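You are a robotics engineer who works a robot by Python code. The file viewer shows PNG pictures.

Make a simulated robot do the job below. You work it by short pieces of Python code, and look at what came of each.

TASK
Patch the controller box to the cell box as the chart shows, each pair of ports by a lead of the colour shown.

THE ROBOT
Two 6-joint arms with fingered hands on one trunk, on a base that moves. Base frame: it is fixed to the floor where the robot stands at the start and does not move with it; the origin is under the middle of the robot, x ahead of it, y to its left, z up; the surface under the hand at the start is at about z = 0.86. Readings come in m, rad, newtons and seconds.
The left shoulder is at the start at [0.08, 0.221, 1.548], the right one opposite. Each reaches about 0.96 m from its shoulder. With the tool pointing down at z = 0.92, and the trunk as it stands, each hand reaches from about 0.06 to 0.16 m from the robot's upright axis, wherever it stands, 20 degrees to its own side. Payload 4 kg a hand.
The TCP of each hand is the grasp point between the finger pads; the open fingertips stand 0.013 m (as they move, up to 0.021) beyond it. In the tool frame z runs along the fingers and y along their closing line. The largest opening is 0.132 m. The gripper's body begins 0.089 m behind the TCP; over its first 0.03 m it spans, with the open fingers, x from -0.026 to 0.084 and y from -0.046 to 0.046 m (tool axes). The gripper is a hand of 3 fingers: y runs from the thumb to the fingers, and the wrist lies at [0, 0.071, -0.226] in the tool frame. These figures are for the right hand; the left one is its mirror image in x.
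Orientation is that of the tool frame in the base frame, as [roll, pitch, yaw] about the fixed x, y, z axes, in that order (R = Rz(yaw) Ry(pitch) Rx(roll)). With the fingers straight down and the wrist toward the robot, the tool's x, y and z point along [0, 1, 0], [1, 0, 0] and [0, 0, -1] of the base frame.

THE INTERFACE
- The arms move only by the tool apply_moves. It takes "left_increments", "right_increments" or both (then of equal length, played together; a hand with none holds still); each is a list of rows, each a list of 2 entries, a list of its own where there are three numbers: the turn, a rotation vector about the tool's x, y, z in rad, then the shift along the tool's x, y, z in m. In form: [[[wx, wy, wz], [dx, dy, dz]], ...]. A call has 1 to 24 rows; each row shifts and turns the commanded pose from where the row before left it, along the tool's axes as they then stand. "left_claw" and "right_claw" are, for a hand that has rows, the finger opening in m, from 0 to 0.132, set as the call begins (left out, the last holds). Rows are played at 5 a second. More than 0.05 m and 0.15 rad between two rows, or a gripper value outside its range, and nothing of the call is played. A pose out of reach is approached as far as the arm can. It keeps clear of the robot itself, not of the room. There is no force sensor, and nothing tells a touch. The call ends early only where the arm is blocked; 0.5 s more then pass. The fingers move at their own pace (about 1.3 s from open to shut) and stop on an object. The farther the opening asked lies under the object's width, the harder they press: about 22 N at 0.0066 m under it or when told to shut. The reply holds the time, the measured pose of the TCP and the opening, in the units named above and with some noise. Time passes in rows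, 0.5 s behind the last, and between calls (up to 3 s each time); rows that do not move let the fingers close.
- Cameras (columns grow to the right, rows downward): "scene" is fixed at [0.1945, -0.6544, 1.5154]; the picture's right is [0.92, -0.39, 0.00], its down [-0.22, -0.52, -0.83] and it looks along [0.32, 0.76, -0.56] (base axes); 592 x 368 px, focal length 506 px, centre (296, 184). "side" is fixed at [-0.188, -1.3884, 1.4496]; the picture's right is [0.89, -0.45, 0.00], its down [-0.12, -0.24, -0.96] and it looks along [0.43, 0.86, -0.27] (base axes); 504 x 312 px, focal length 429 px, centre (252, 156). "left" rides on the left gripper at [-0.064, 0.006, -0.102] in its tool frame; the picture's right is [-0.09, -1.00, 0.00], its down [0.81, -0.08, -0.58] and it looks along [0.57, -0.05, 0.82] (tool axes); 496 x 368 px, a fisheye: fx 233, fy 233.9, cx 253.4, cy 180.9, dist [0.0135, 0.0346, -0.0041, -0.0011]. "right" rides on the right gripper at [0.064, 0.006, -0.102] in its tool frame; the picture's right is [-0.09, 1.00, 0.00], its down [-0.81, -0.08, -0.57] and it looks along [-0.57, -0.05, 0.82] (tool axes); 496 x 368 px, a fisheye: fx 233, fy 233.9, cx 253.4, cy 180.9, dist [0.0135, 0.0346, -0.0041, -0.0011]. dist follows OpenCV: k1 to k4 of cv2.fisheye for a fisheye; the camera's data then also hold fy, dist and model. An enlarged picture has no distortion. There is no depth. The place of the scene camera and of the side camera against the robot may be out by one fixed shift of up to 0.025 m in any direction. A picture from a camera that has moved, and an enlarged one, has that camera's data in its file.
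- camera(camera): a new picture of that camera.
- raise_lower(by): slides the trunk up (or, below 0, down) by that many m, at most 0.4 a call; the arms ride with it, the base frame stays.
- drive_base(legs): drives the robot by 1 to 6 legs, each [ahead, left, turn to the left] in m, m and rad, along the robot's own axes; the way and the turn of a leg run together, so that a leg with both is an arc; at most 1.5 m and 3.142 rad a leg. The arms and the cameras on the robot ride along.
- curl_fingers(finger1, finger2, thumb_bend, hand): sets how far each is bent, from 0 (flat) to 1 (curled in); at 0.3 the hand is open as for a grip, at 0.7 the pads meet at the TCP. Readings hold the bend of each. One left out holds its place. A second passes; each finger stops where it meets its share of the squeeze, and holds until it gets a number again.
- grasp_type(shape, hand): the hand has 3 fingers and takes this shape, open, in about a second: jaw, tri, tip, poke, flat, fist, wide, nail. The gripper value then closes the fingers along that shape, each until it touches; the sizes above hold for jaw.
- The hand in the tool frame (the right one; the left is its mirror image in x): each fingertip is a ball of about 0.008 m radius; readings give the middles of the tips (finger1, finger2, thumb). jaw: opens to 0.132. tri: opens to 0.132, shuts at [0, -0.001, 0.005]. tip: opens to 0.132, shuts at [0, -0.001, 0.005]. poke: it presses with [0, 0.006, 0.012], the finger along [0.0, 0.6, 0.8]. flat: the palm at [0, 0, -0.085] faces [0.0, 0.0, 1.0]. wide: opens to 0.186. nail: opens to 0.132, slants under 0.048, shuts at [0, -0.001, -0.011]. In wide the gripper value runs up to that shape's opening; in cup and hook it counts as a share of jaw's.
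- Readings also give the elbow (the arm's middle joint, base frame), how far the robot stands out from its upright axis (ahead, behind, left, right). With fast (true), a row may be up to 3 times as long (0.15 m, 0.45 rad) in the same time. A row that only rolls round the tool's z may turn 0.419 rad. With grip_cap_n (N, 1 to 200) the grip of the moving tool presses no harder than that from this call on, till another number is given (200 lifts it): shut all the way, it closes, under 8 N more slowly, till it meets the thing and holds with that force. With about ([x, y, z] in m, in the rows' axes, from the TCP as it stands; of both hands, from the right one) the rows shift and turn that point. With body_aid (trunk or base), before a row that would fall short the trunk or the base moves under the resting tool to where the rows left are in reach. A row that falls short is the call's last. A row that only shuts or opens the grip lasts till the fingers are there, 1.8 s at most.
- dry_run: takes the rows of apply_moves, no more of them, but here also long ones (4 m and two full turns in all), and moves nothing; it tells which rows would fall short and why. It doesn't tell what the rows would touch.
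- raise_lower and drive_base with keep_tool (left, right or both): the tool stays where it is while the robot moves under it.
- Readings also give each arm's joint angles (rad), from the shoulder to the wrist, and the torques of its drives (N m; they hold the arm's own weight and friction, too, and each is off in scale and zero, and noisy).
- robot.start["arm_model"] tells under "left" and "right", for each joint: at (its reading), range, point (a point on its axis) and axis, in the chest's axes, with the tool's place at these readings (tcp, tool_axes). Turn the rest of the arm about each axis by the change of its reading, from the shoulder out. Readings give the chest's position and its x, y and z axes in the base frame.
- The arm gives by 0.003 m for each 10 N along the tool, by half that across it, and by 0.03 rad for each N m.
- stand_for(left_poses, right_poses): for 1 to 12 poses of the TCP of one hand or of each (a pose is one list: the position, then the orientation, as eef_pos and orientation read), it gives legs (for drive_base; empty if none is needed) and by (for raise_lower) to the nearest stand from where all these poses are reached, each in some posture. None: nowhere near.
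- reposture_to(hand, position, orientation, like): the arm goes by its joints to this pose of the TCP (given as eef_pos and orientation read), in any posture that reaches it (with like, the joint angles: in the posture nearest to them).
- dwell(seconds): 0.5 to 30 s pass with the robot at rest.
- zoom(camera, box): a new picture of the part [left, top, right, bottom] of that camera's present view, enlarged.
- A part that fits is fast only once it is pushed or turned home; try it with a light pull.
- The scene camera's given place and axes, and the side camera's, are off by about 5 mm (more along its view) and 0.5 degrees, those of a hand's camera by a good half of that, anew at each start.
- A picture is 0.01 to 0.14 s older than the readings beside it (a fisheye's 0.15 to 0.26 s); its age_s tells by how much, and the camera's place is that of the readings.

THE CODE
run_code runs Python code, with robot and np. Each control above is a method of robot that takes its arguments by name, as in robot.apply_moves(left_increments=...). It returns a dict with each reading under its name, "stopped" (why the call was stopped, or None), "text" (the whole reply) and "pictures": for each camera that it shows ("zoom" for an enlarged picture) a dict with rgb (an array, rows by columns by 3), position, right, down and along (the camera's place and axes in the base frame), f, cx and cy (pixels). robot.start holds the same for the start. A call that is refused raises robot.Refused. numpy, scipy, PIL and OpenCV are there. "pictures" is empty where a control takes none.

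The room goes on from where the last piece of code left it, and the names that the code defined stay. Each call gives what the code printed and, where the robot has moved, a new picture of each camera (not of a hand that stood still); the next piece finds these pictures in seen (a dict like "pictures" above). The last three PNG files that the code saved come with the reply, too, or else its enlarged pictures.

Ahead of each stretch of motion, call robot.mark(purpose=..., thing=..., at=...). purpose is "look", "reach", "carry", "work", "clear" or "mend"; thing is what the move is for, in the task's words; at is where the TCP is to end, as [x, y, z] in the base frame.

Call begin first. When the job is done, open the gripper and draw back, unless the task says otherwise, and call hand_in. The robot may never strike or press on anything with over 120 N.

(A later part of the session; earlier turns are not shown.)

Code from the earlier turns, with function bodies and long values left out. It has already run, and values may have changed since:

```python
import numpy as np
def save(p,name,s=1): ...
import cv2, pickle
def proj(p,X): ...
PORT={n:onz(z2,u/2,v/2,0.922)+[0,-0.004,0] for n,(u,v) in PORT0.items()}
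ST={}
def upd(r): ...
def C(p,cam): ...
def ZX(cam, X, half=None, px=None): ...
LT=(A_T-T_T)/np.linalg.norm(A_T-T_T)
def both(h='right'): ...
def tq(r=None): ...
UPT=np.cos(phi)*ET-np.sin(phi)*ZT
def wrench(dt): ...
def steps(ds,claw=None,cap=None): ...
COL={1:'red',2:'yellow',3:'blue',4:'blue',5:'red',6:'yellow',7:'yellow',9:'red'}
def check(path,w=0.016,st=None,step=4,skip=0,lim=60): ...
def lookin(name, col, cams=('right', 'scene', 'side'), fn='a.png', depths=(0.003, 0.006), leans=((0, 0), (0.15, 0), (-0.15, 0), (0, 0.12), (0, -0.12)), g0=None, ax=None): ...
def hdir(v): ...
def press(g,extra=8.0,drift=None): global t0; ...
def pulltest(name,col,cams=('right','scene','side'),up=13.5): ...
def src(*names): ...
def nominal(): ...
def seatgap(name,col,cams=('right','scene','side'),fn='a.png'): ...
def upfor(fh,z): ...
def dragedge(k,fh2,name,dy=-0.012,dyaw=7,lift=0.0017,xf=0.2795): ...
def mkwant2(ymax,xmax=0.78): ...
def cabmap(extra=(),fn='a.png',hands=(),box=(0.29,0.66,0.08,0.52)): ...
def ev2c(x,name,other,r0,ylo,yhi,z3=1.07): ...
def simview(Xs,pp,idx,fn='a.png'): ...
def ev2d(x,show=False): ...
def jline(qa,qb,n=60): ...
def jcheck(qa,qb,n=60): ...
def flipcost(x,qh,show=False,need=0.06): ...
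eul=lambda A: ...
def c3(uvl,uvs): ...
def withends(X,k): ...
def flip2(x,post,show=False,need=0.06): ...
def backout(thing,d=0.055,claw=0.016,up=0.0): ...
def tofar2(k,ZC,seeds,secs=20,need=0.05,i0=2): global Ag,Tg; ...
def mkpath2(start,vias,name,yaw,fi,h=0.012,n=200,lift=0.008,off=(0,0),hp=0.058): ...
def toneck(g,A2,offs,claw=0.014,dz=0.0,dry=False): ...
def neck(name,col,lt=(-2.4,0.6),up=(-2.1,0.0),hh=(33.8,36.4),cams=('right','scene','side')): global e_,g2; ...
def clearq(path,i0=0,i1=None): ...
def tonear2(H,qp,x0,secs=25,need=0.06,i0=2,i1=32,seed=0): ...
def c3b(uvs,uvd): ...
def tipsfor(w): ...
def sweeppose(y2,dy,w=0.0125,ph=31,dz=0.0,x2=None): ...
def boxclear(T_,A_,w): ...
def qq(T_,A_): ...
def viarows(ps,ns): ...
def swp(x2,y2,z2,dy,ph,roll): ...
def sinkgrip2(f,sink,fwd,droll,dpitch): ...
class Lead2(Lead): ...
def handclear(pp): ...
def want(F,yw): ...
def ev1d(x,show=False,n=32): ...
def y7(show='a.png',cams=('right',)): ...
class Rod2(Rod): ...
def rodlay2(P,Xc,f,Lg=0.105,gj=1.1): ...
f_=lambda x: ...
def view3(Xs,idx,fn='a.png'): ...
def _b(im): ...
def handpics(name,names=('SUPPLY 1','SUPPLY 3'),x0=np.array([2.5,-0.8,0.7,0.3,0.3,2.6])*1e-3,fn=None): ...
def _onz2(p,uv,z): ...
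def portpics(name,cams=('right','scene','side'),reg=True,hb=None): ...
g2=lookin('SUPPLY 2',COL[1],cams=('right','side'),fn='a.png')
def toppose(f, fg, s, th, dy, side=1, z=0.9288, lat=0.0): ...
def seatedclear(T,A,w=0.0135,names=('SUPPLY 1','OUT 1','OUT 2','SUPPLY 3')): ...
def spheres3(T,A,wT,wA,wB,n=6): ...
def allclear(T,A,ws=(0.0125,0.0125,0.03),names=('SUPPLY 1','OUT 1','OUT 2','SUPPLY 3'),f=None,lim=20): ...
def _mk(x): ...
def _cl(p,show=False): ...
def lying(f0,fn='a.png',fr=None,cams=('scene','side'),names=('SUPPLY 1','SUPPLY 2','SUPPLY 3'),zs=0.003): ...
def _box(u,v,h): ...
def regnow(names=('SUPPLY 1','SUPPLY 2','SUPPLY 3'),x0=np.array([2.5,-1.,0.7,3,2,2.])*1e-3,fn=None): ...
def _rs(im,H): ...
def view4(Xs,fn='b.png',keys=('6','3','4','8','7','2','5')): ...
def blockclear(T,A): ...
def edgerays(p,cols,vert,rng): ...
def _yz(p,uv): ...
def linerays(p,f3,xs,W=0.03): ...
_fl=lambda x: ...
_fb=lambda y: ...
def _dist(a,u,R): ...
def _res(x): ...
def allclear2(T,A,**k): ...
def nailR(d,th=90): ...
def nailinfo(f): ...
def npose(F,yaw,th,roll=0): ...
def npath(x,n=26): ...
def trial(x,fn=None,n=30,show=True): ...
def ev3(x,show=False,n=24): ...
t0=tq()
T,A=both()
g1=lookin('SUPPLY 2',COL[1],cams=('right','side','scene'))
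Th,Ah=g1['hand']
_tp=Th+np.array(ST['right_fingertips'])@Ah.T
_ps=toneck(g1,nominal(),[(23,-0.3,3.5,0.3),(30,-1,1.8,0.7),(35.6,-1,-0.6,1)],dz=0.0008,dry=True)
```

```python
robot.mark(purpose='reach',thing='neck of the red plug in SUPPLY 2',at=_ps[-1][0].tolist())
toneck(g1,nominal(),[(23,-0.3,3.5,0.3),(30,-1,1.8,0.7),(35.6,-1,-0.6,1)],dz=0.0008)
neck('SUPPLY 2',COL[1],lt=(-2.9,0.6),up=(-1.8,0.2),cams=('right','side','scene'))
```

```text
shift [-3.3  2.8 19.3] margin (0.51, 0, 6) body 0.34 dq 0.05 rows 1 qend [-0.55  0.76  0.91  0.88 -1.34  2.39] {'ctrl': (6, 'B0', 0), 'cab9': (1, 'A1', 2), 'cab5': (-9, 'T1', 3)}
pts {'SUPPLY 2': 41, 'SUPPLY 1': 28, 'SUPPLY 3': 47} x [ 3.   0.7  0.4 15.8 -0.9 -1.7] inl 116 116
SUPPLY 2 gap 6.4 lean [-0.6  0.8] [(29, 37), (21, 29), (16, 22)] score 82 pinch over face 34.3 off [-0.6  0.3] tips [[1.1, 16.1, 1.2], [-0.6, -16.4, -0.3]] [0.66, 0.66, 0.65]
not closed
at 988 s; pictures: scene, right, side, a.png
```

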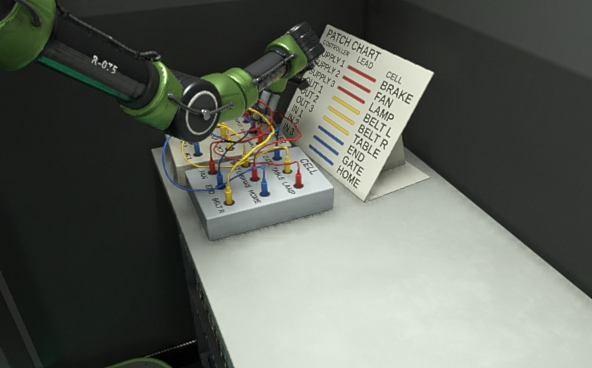

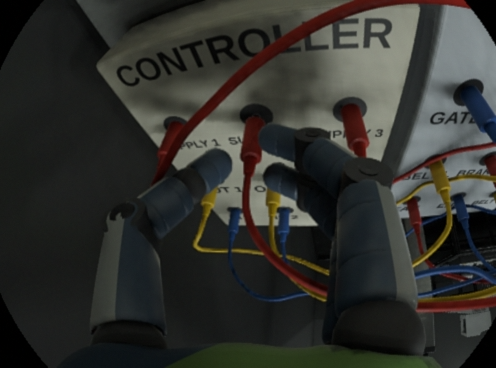

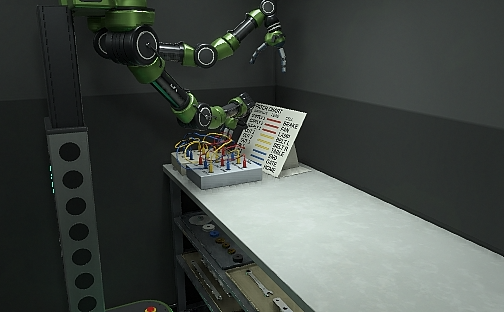

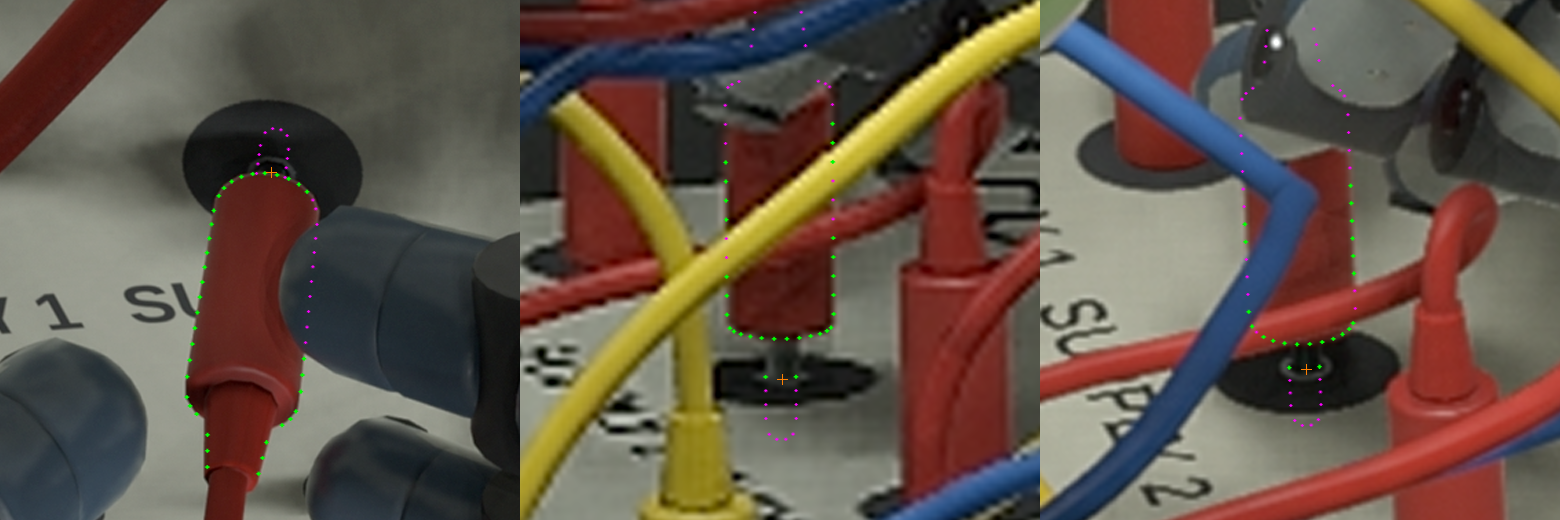

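```python
_d=-1.5*hdir(UPT)-0.3*hdir(LT); steps([(_d[0],_d[1],0.4)])
neck('SUPPLY 2',COL[1],lt=(-2.9,0.6),up=(-1.8,0.2),cams=('right','side','scene'))
```

```text
pts {'SUPPLY 2': 44, 'SUPPLY 1': 28, 'SUPPLY 3': 46} x [ 2.8  0.7  0.8 14.6  0.1 -2.1] inl 117 118
SUPPLY 2 gap 6.4 lean [-0.4  0.8] [(26, 36), (22, 30), (17, 23)] score 81 pinch over face 34.7 off [-1.4 -1.7] tips [[1.1, 16.1, 1.2], [-0.6, -16.4, -0.3]] [0.66, 0.66, 0.65]
bend [0.66, 0.7, 0.74] tips rel [[10.14, 6.65, 20.52], [-0.43, 11.15, -2.65], [-0.26, -7.72, 3.64]] w 0.0091
pts {'SUPPLY 2': 34, 'SUPPLY 1': 46, 'SUPPLY 3': 46} x [ 3.7  1.5  1.9 17.6  0.1 -1. ] inl 119 126
SUPPLY 2 gap 6.5 lean [-0.7  2.4] [(22, 25), (28, 34), (15, 23)] score 73 pinch over face 34.2 off [-0.1 -3.3] tips [[-0.4, 11.2, -2.6], [-0.3, -7.7, 3.6]] [0.66, 0.7, 0.74]
closed; to axis [-0.8  1.9] LT -1.2 UPT -1.7
at 990 s; pictures: scene, right, side, a.png
```

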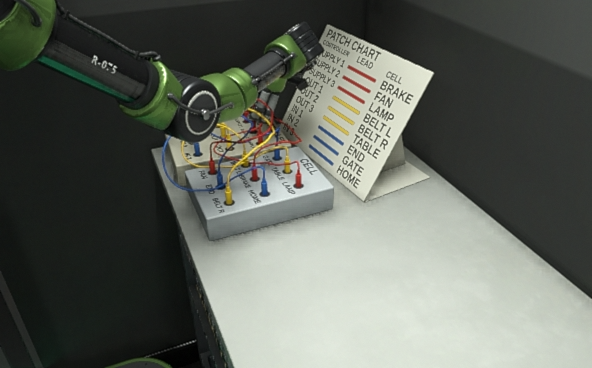

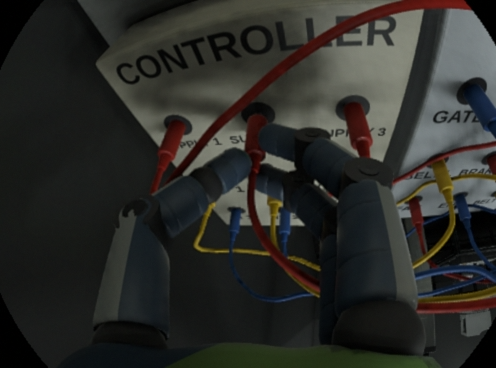

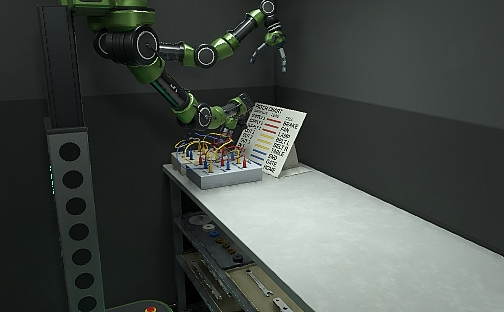

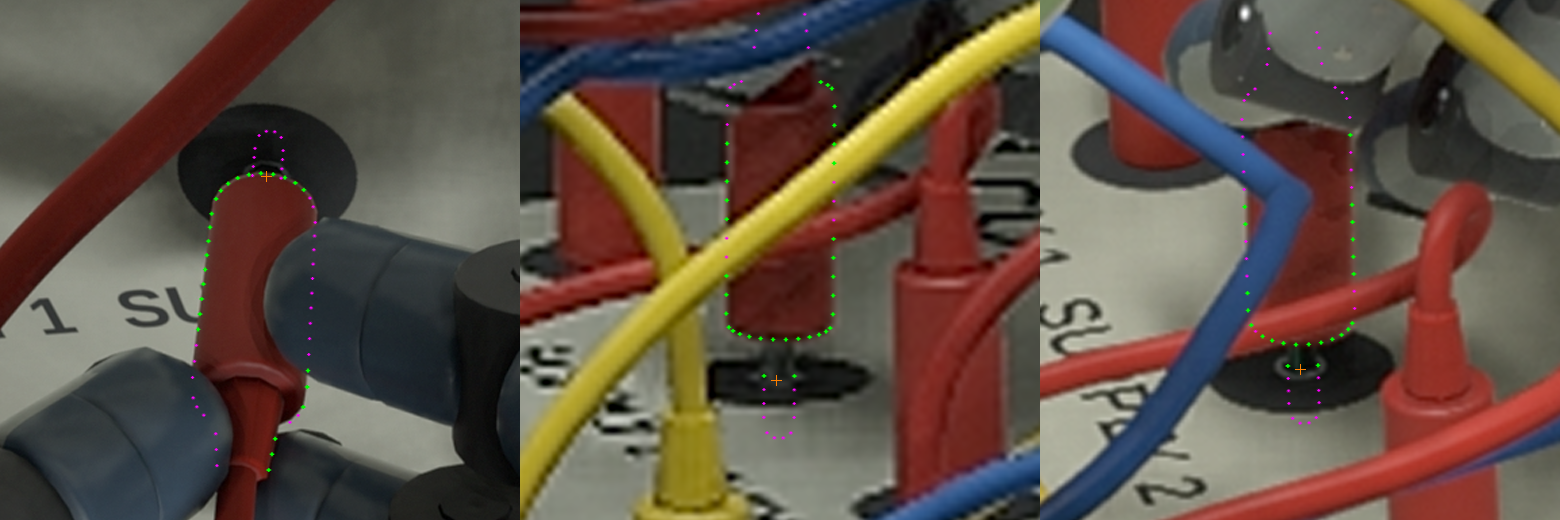

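```python
T,A=both(); robot.mark(purpose='work',thing='press the red plug home in SUPPLY 2',at=(T+[0,0,-0.014]).tolist())
press(g2,extra=7.5); g3=seatgap('SUPPLY 2',COL[1],cams=('right','side','scene'))
```

```text
drift [0.2 1.2 0. ] force [-1.4 -0.3 10.3] [0.66, 0.7, 0.7] [[0.2, 9.0, -2.1], [0.8, -8.2, 2.1]]
pts {'SUPPLY 2': 37, 'SUPPLY 1': 46, 'SUPPLY 3': 46} x [ 3.9  2.3  0.9 19.3 -1.3 -2.9] inl 119 129
SUPPLY 2 gap 0.2 lean [-1.6  0.2] [(14, 21), (27, 32), (18, 24)]
at 992 s; pictures: scene, right, side, a.png
```

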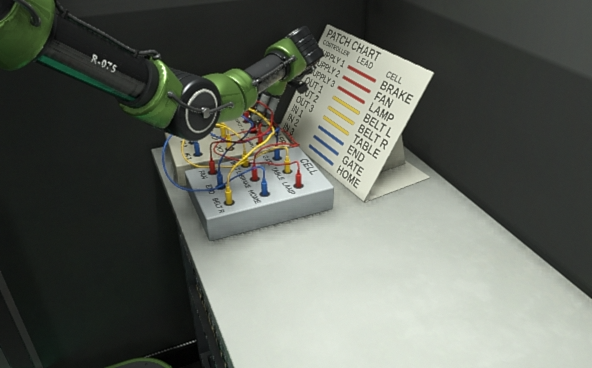

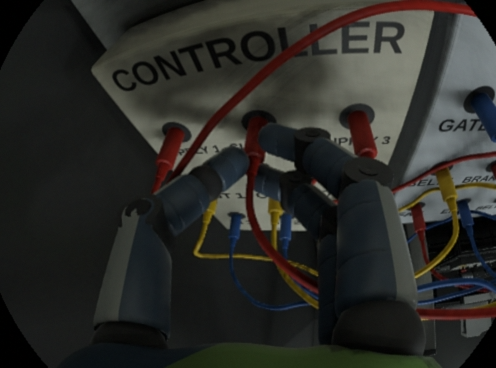

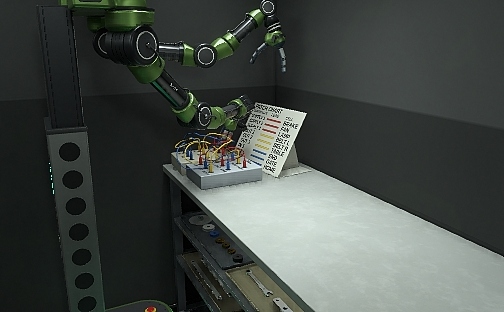

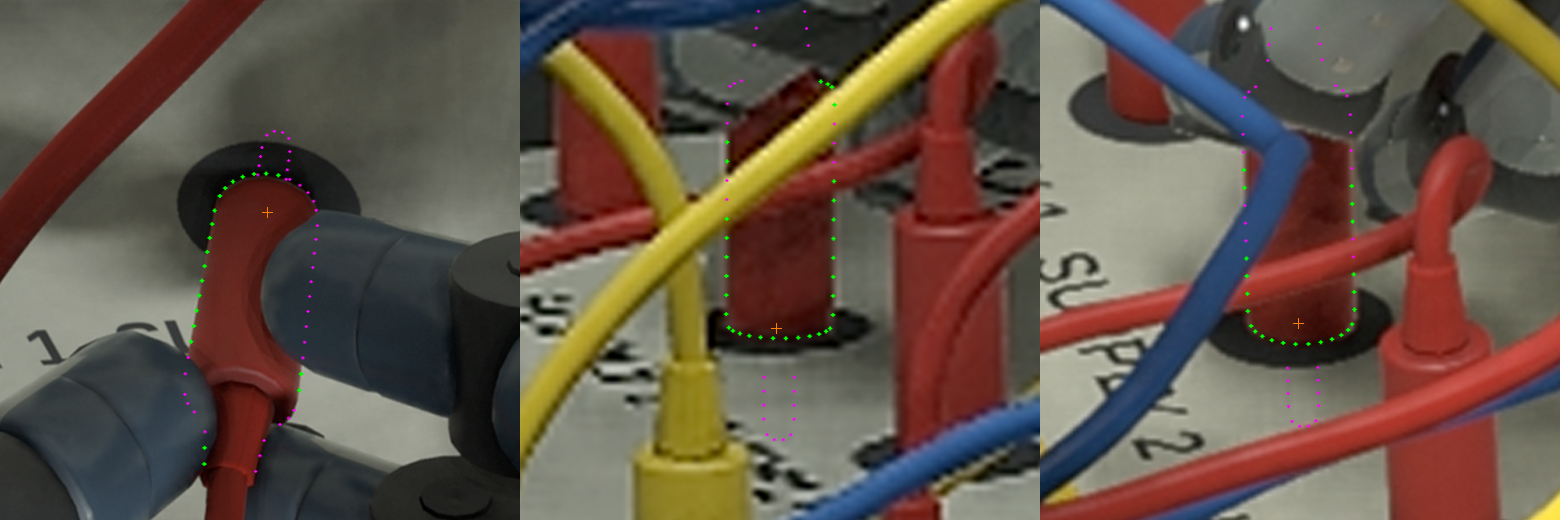

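```python
T,A=both(); robot.mark(purpose='work',thing='light pull on the red plug in SUPPLY 2',at=(T+[0,0,0.0135]).tolist())
g3=pulltest('SUPPLY 2',COL[1],cams=('right','side','scene'))
```

```text
pull [-0.3 -0.2  1. ] [0.66, 0.7, 0.74] [[-0.6, 10.2, -2.4], [-0.8, -8.9, 3.4]]
pts {'SUPPLY 2': 44, 'SUPPLY 1': 46, 'SUPPLY 3': 46} x [ 3.3  1.   2.2 20.6 -0.7 -2.2] inl 128 136
SUPPLY 2 gap 0.0 lean [-0.9  1.4] [(28, 35), (35, 41), (25, 33)]
at 993 s; pictures: scene, right, side, a.png
```

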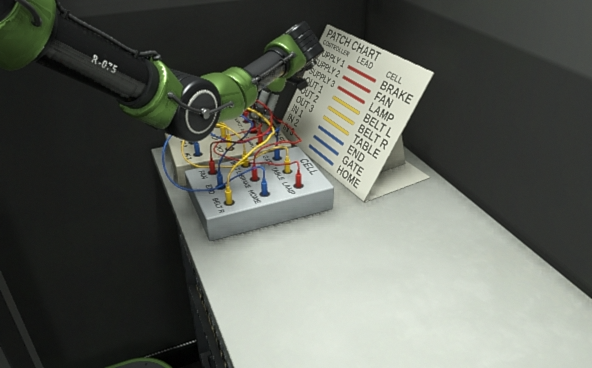

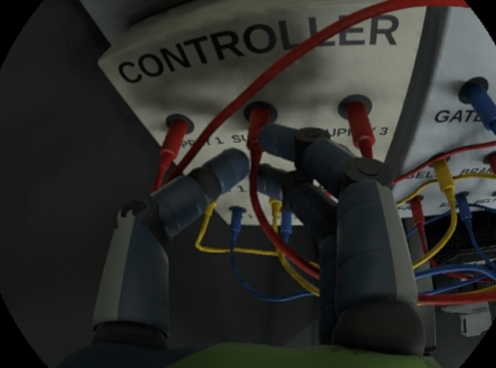

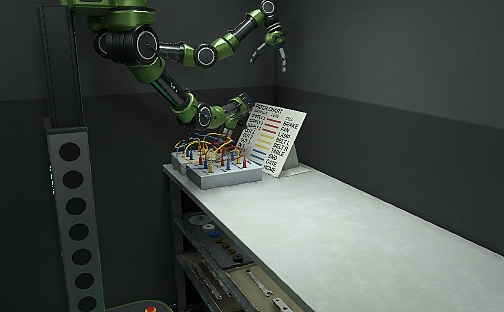

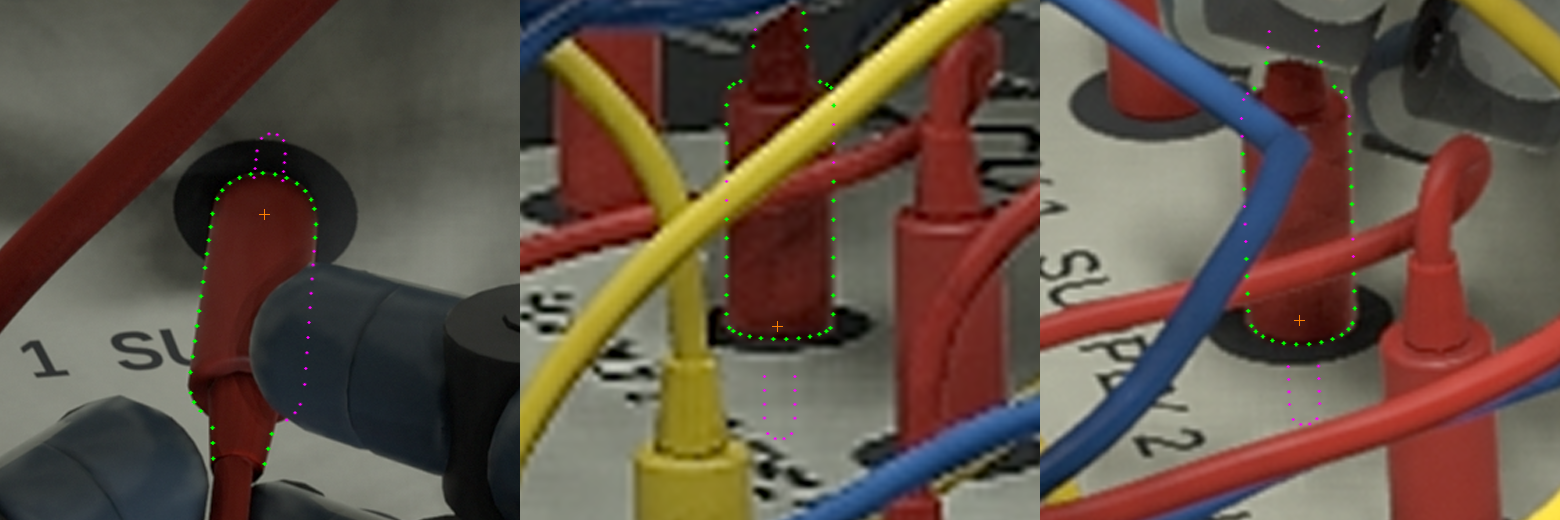

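```python
from PIL import Image
_z1=robot.zoom(camera='right',box=[200,150,480,360])['pictures']['zoom']['rgb']
_z2=robot.zoom(camera='scene',box=[190,60,330,190])['pictures']['zoom']['rgb']
_z3=robot.zoom(camera='side',box=[170,90,270,185])['pictures']['zoom']['rgb']
for _n,_z in zip('abc',(_z1,_z2,_z3)):
    _im=Image.fromarray(np.clip((_z/255.)**0.75*255,0,255).astype(np.uint8)); _im.resize((int(_im.width*1.6),int(_im.height*1.6)),Image.LANCZOS).save(_n+'.png')
T,A=both(); print(T,A.round(2))
```

```text
[0.5417 0.3936 0.9659] [[ 0.91 -0.2  -0.37]
 [-0.13 -0.97  0.21]
 [-0.4  -0.15 -0.9 ]]
at 993 s; pictures: a.png, b.png, c.png
```

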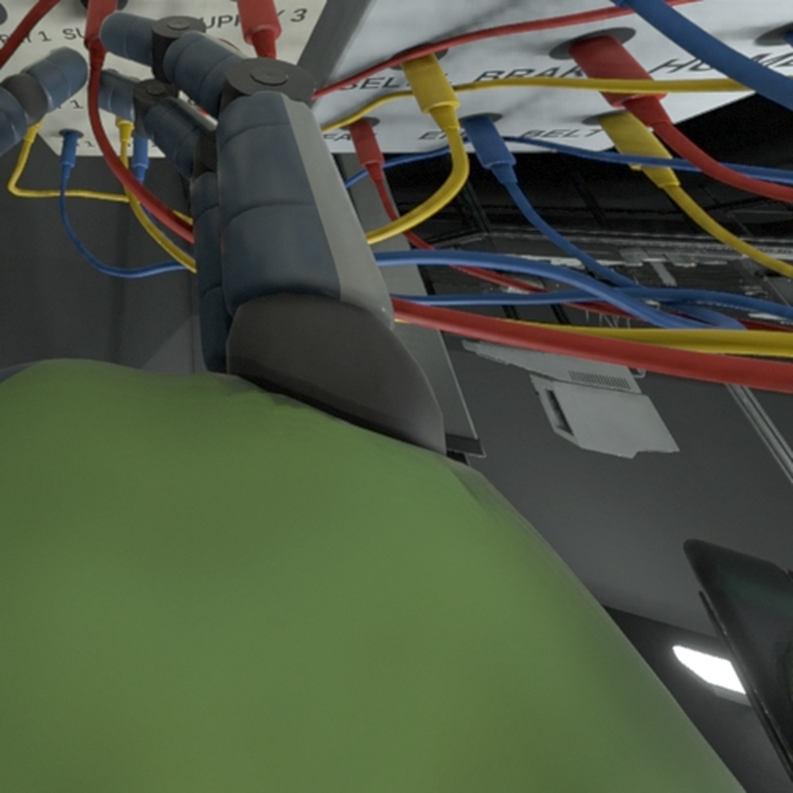

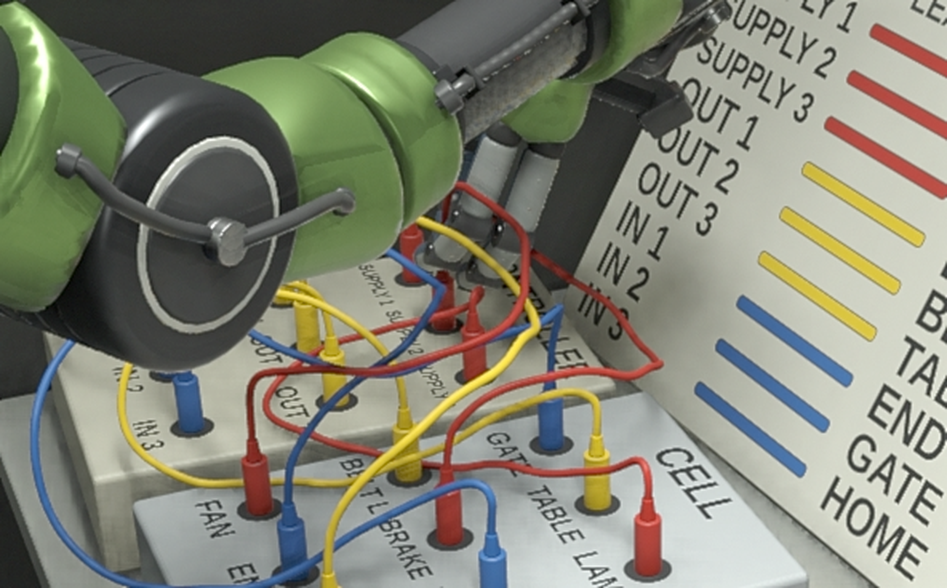

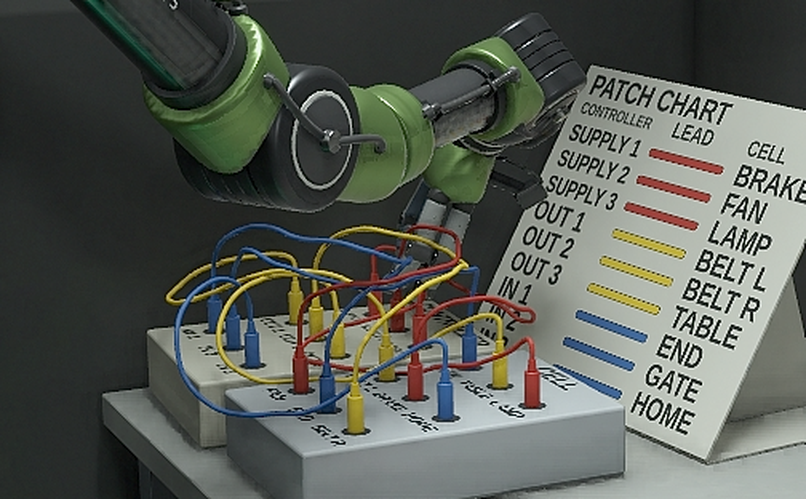

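```python
_t1=tq(); backout('red lead in SUPPLY 2',0.06,claw=0.014); print(wrench(tq()-_t1).round(1))
_z2=robot.zoom(camera='scene',box=[190,40,330,190])['pictures']['zoom']['rgb']
_z3=robot.zoom(camera='side',box=[170,80,280,185])['pictures']['zoom']['rgb']
for _n,_z in zip('bc',(_z2,_z3)):
    _im=Image.fromarray(np.clip((_z/255.)**0.75*255,0,255).astype(np.uint8)); _im.resize((int(_im.width*1.6),int(_im.height*1.6)),Image.LANCZOS).save(_n+'.png')
```

```text
[ 0.2  0.7 -0.1]
at 995 s; pictures: scene, right, side, b.png, c.png
```

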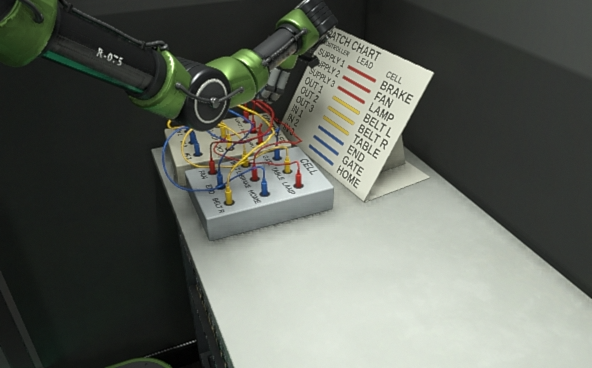

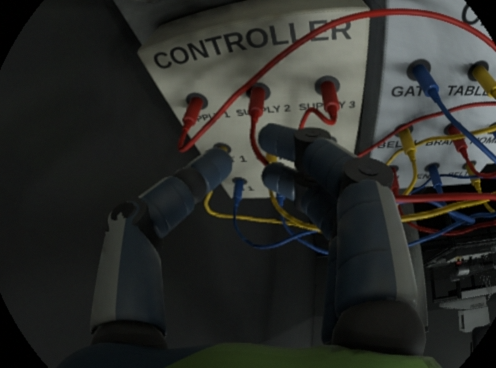

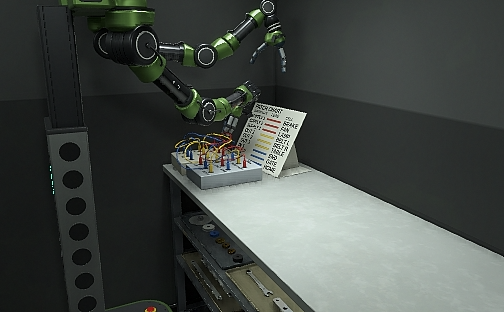

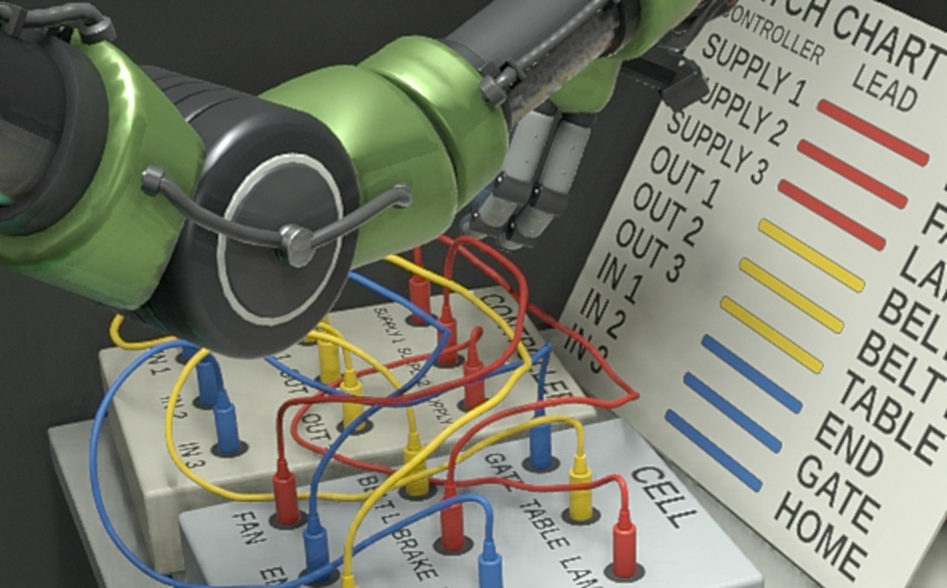

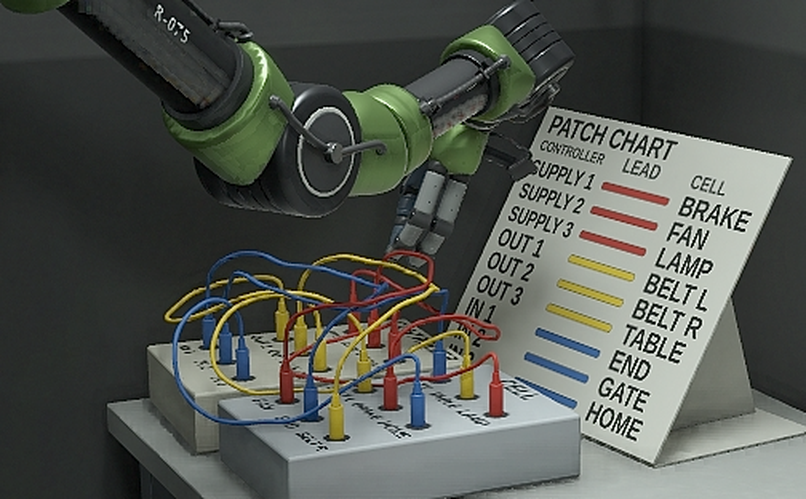

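```python
T,A=both(); _e=np.array([-0.03,-0.05,0.03])
robot.mark(purpose='clear',thing='patched leads',at=(T+[0,0,0.13]+_e).tolist())
upd(robot.raise_lower(by=0.13))
T,A=both(); _p=[(T+_e*s,A) for s in (0,0.15,0.4,0.65,0.88,1)]; print(check(_p,w=0.1,step=1,lim=120))
```

```text
margin (0.4, 5, 5) body 0.33 dq 0.09 rows 2 qend [-0.47  0.66  1.33  0.88 -1.6   2.59] {'left': (77, 'T1', 0), 'leftarm': (15, 'fore', 0), 'cab3': (108, 'A0', 0), 'cab2': (90, 'A0', 1)}
at 997 s; pictures: scene, right, left, side
```

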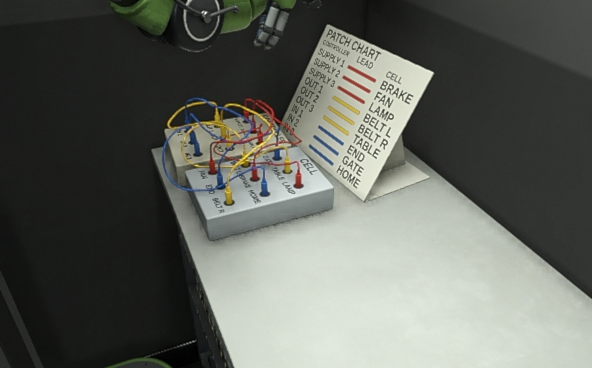

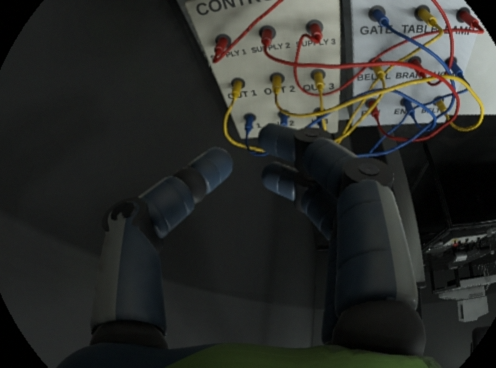

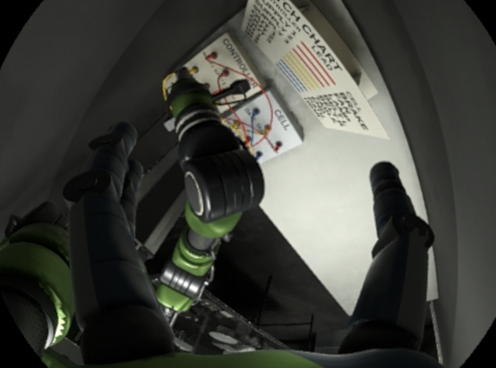

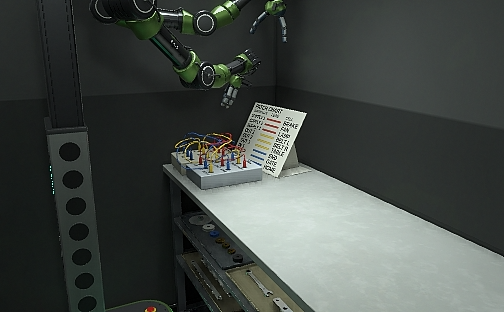

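```python
print(list(PORT.keys())); print(COL)
_pairs=[('SUPPLY 1','BRAKE',1),('SUPPLY 2','FAN',1),('SUPPLY 3','LAMP',1),('OUT 1','BELT L',2),('OUT 2','BELT R',2),('OUT 3','TABLE',2),('IN 1','END',3),('IN 2','GATE',3),('IN 3','HOME',3)]
_z2=robot.zoom(camera='scene',box=[155,85,335,225])['pictures']['zoom']['rgb']
_z3=robot.zoom(camera='side',box=[165,122,265,192])['pictures']['zoom']['rgb']
_z1=robot.zoom(camera='right',box=[200,0,490,170])['pictures']['zoom']['rgb']
for _n,_z in zip('abc',(_z1,_z2,_z3)):
    _im=Image.fromarray(np.clip((_z/255.)**0.8*255,0,255).astype(np.uint8)); _im.resize((int(_im.width*2),int(_im.height*2)),Image.LANCZOS).save(_n+'.png')
```

```text
['GATE', 'TABLE', 'LAMP', 'BELT L', 'BRAKE', 'HOME', 'FAN', 'END', 'BELT R', 'SUPPLY 1', 'SUPPLY 2', 'SUPPLY 3', 'OUT 1', 'OUT 2', 'OUT 3', 'IN 1', 'IN 2', 'IN 3']
{1: 'red', 2: 'yellow', 3: 'blue', 4: 'blue', 5: 'red', 6: 'yellow', 7: 'yellow', 9: 'red', 8: 'blue'}
at 997 s; pictures: a.png, b.png, c.png
```

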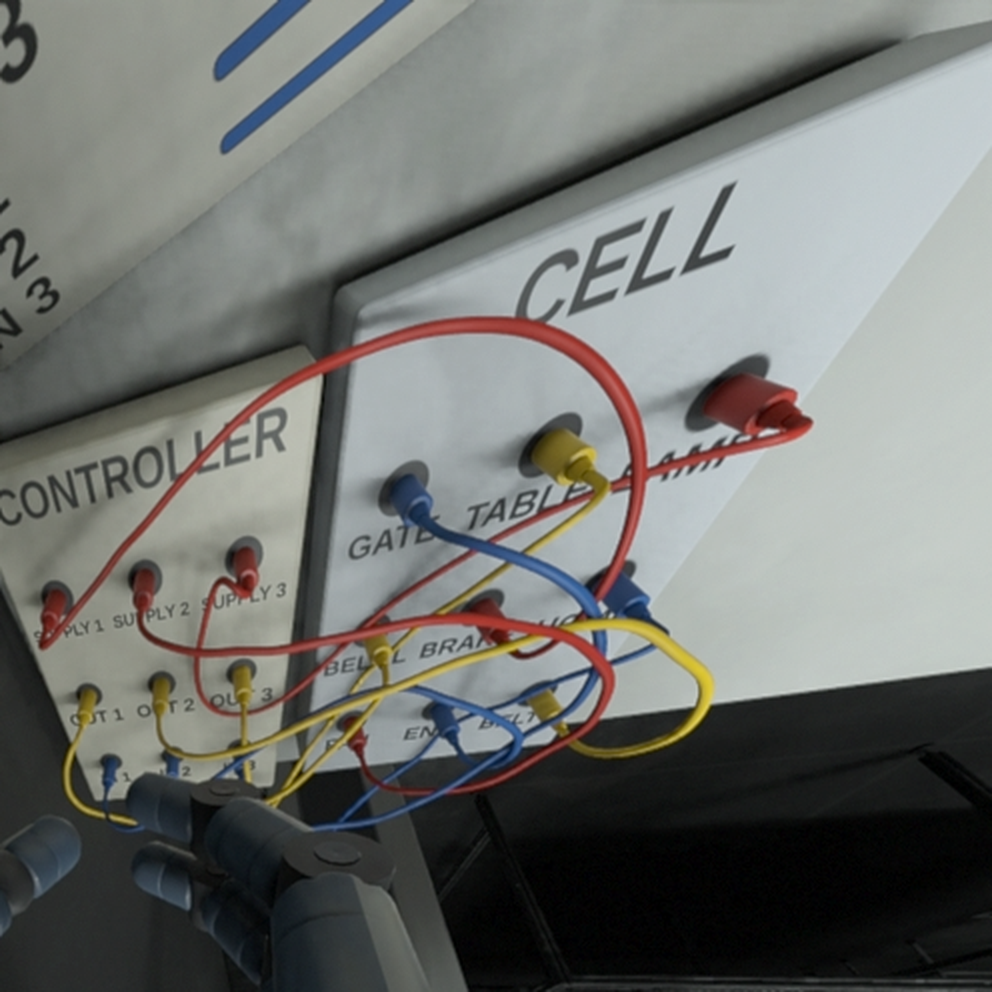

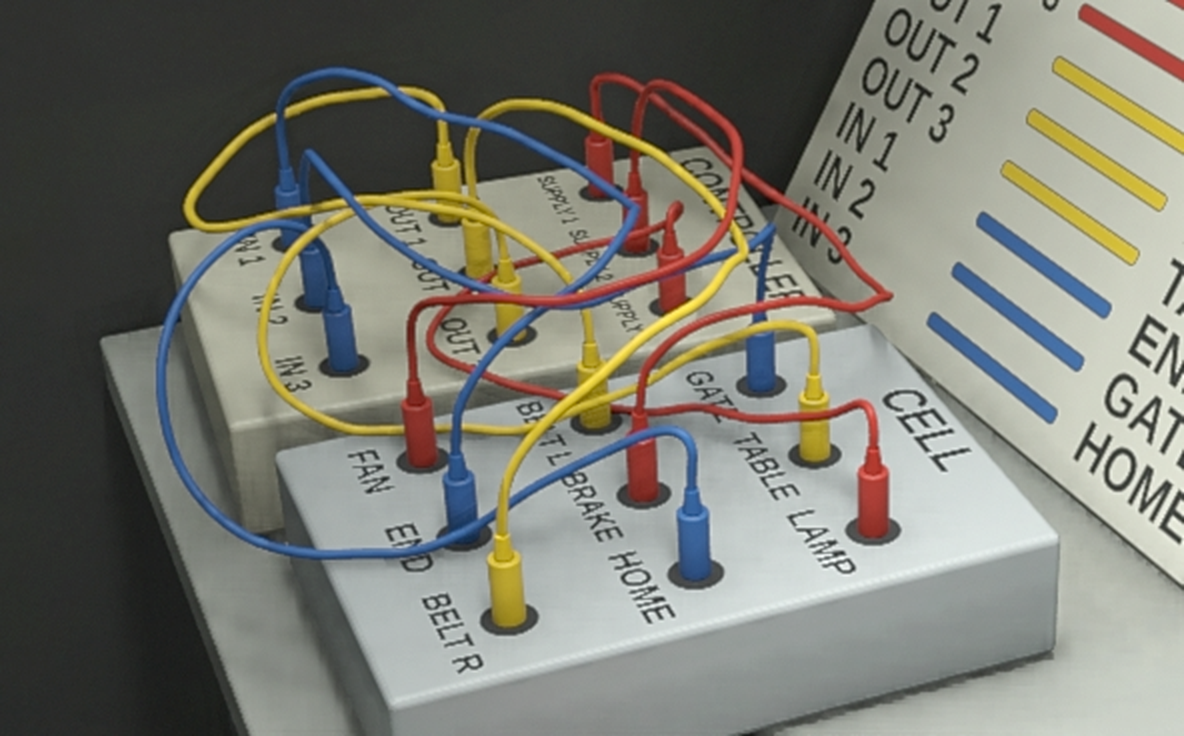

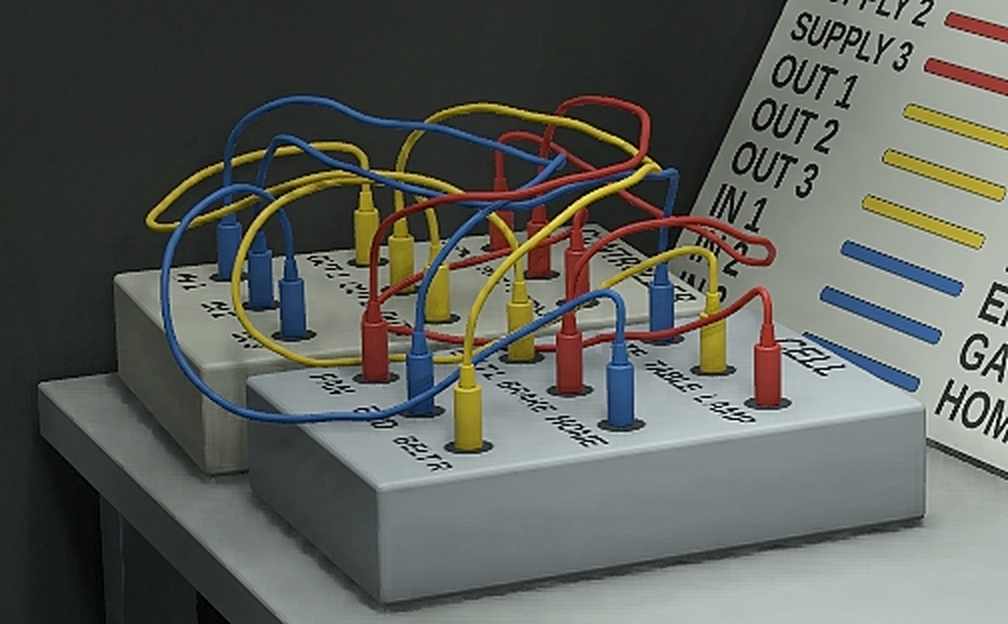

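```python
_cn={1:'red',2:'yellow',3:'blue'}; _res={}
for _a,_b2,_c in _pairs:
    for _n in (_a,_b2):
        try: _res[_n]=seatgap(_n,_cn[_c],cams=('scene','side'),fn=None)
        except Exception as _ex: print(_n,'ERR',repr(_ex)[:150])
```

```text
SUPPLY 1 gap 0.8 lean [0.6 1.7] [(24, 36), (17, 35)]
BRAKE gap 0.2 lean [0.4 2.1] [(33, 42), (41, 45)]
SUPPLY 2 gap 0.3 lean [-0.2  2.8] [(34, 40), (38, 43)]
FAN gap 0.2 lean [0.9 2.7] [(46, 48), (41, 47)]
SUPPLY 3 gap 0.1 lean [1.  2.7] [(30, 38), (28, 40)]
LAMP gap 0.2 lean [1.2 2.7] [(39, 48), (46, 48)]
OUT 1 gap -0.1 lean [-0.4 -2. ] [(21, 38), (32, 41)]
BELT L gap 0.2 lean [1.1 2.3] [(35, 39), (42, 45)]
OUT 2 gap -0.3 lean [-0.6  0.3] [(25, 36), (37, 41)]
BELT R gap 0.3 lean [0.1 1. ] [(44, 48), (45, 48)]
OUT 3 gap 0.2 lean [0.4 0.3] [(23, 34), (37, 46)]
TABLE gap 0.2 lean [0.9 1.9] [(38, 44), (42, 43)]
IN 1 gap 0.2 lean [0.2 0.7] [(18, 27), (23, 36)]
END gap 0.4 lean [0.7 2.7] [(35, 44), (41, 45)]
IN 2 gap -0.2 lean [-0.6 -0.1] [(18, 26), (40, 48)]
GATE gap -0.7 lean [-0.1  0.4] [(32, 40), (36, 38)]
IN 3 gap -0.0 lean [0.7 1.9] [(40, 43), (44, 48)]
HOME gap 1.0 lean [1.  2.3] [(34, 48), (42, 48)]
at 997 s; pictures: 4653_zoom.png, 4655_zoom.png, 4656_zoom.png
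```

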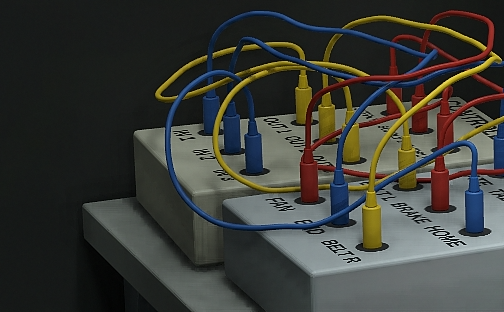

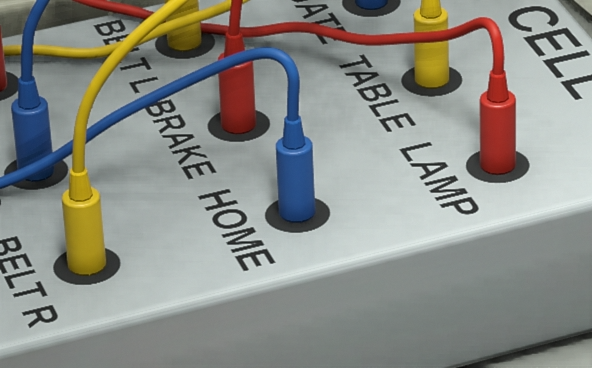

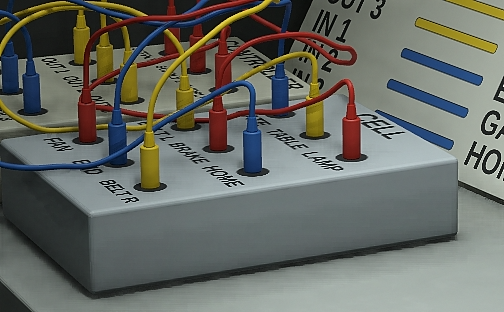

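```python
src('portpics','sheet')
_h=seatgap('HOME','blue',cams=('scene','side'),fn='a.png')
_h=seatgap('LAMP','red',cams=('scene','side'),fn='b.png')
_h=seatgap('SUPPLY 1','red',cams=('right','scene','side'),fn='c.png')
```

```text
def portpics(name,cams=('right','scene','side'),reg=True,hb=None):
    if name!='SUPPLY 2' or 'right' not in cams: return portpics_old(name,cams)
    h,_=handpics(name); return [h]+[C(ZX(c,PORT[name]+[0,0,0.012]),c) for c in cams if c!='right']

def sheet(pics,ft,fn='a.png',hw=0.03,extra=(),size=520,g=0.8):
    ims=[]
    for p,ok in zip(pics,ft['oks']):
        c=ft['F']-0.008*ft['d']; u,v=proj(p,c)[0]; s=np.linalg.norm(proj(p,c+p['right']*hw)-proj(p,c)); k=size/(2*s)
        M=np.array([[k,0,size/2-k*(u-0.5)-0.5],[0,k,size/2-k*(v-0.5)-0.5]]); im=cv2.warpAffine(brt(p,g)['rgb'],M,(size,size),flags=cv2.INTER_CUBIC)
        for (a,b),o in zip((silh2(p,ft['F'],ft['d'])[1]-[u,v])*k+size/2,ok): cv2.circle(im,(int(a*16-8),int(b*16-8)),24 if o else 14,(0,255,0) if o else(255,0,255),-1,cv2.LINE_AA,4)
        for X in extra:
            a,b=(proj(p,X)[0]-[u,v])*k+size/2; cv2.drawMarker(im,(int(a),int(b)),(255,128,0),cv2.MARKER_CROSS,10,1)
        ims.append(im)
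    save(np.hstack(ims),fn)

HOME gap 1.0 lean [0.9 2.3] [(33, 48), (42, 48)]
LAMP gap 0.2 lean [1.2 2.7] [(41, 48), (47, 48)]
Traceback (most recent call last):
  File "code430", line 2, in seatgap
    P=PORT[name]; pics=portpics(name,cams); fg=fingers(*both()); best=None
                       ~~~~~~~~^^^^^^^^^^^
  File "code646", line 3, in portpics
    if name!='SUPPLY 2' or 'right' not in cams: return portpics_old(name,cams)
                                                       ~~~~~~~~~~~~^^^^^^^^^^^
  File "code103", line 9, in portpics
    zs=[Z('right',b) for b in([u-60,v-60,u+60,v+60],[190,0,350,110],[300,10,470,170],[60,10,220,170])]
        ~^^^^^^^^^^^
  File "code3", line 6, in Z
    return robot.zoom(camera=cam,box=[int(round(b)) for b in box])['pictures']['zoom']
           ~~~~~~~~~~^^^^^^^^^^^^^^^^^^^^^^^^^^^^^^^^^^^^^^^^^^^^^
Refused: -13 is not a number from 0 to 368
at 997 s; pictures: a.png, b.png
```

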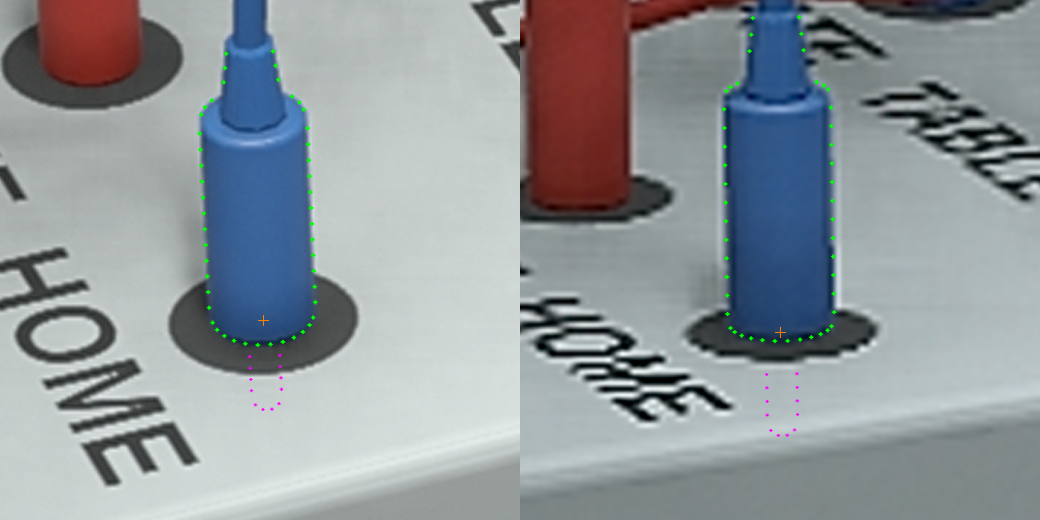

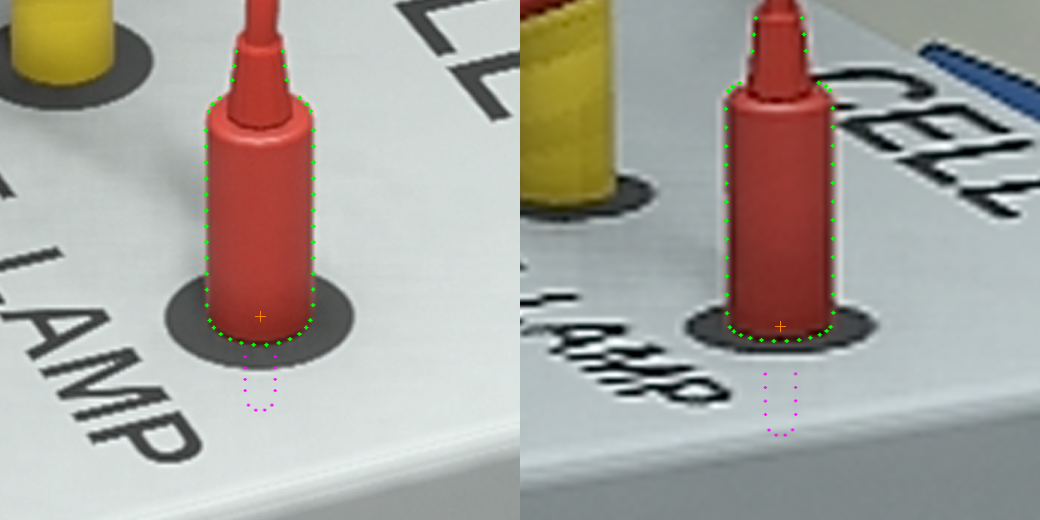

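```python
def _crop(n,cam,size=330,hw=0.016,k=4):
    P=PORT[n]; ims=[]
    for _ in range(k):
        p=C(ZX(cam,P+[0,0,0.012]),cam); ims.append(p['rgb'].astype(float))
    im=np.mean(ims,0); u,v=proj(p,P+[0,0,0.004])[0]; s=np.linalg.norm(proj(p,P+p['right']*hw)-proj(p,P)); kk=size/(2*s)
    M=np.array([[kk,0,size/2-kk*(u-0.5)-0.5],[0,kk,size/2-kk*(v-0.5)-0.5]]); im=cv2.warpAffine((np.clip(im/255,0,1)**0.7*255).astype(np.uint8),M,(size,size),flags=cv2.INTER_CUBIC)
    for r,dz,c in ((0.0062,0.0,(0,255,0)),(0.011,0,(255,0,255))):
        for a in np.arange(0,6.28,0.26):
            x,y=(proj(p,P+[r*np.cos(a),r*np.sin(a),dz])[0]-[u,v])*kk+size/2; cv2.circle(im,(int(x*16-8),int(y*16-8)),14,c,-1,cv2.LINE_AA,4)
    cv2.putText(im,n,(4,18),0,0.6,(255,255,255),2); return im
_g=[['SUPPLY 1','SUPPLY 2','SUPPLY 3','OUT 1','OUT 2','OUT 3'],['IN 1','IN 2','IN 3','GATE','TABLE','LAMP'],['BELT L','BRAKE','HOME','FAN','END','BELT R']]
for _f,_l in zip('abc',_g):
    save(np.vstack([np.hstack([_crop(n,c,k=2) for n in _l]) for c in ('scene','side')]),_f+'.png')
```

```text
at 997 s; pictures: a.png, b.png, c.png
```

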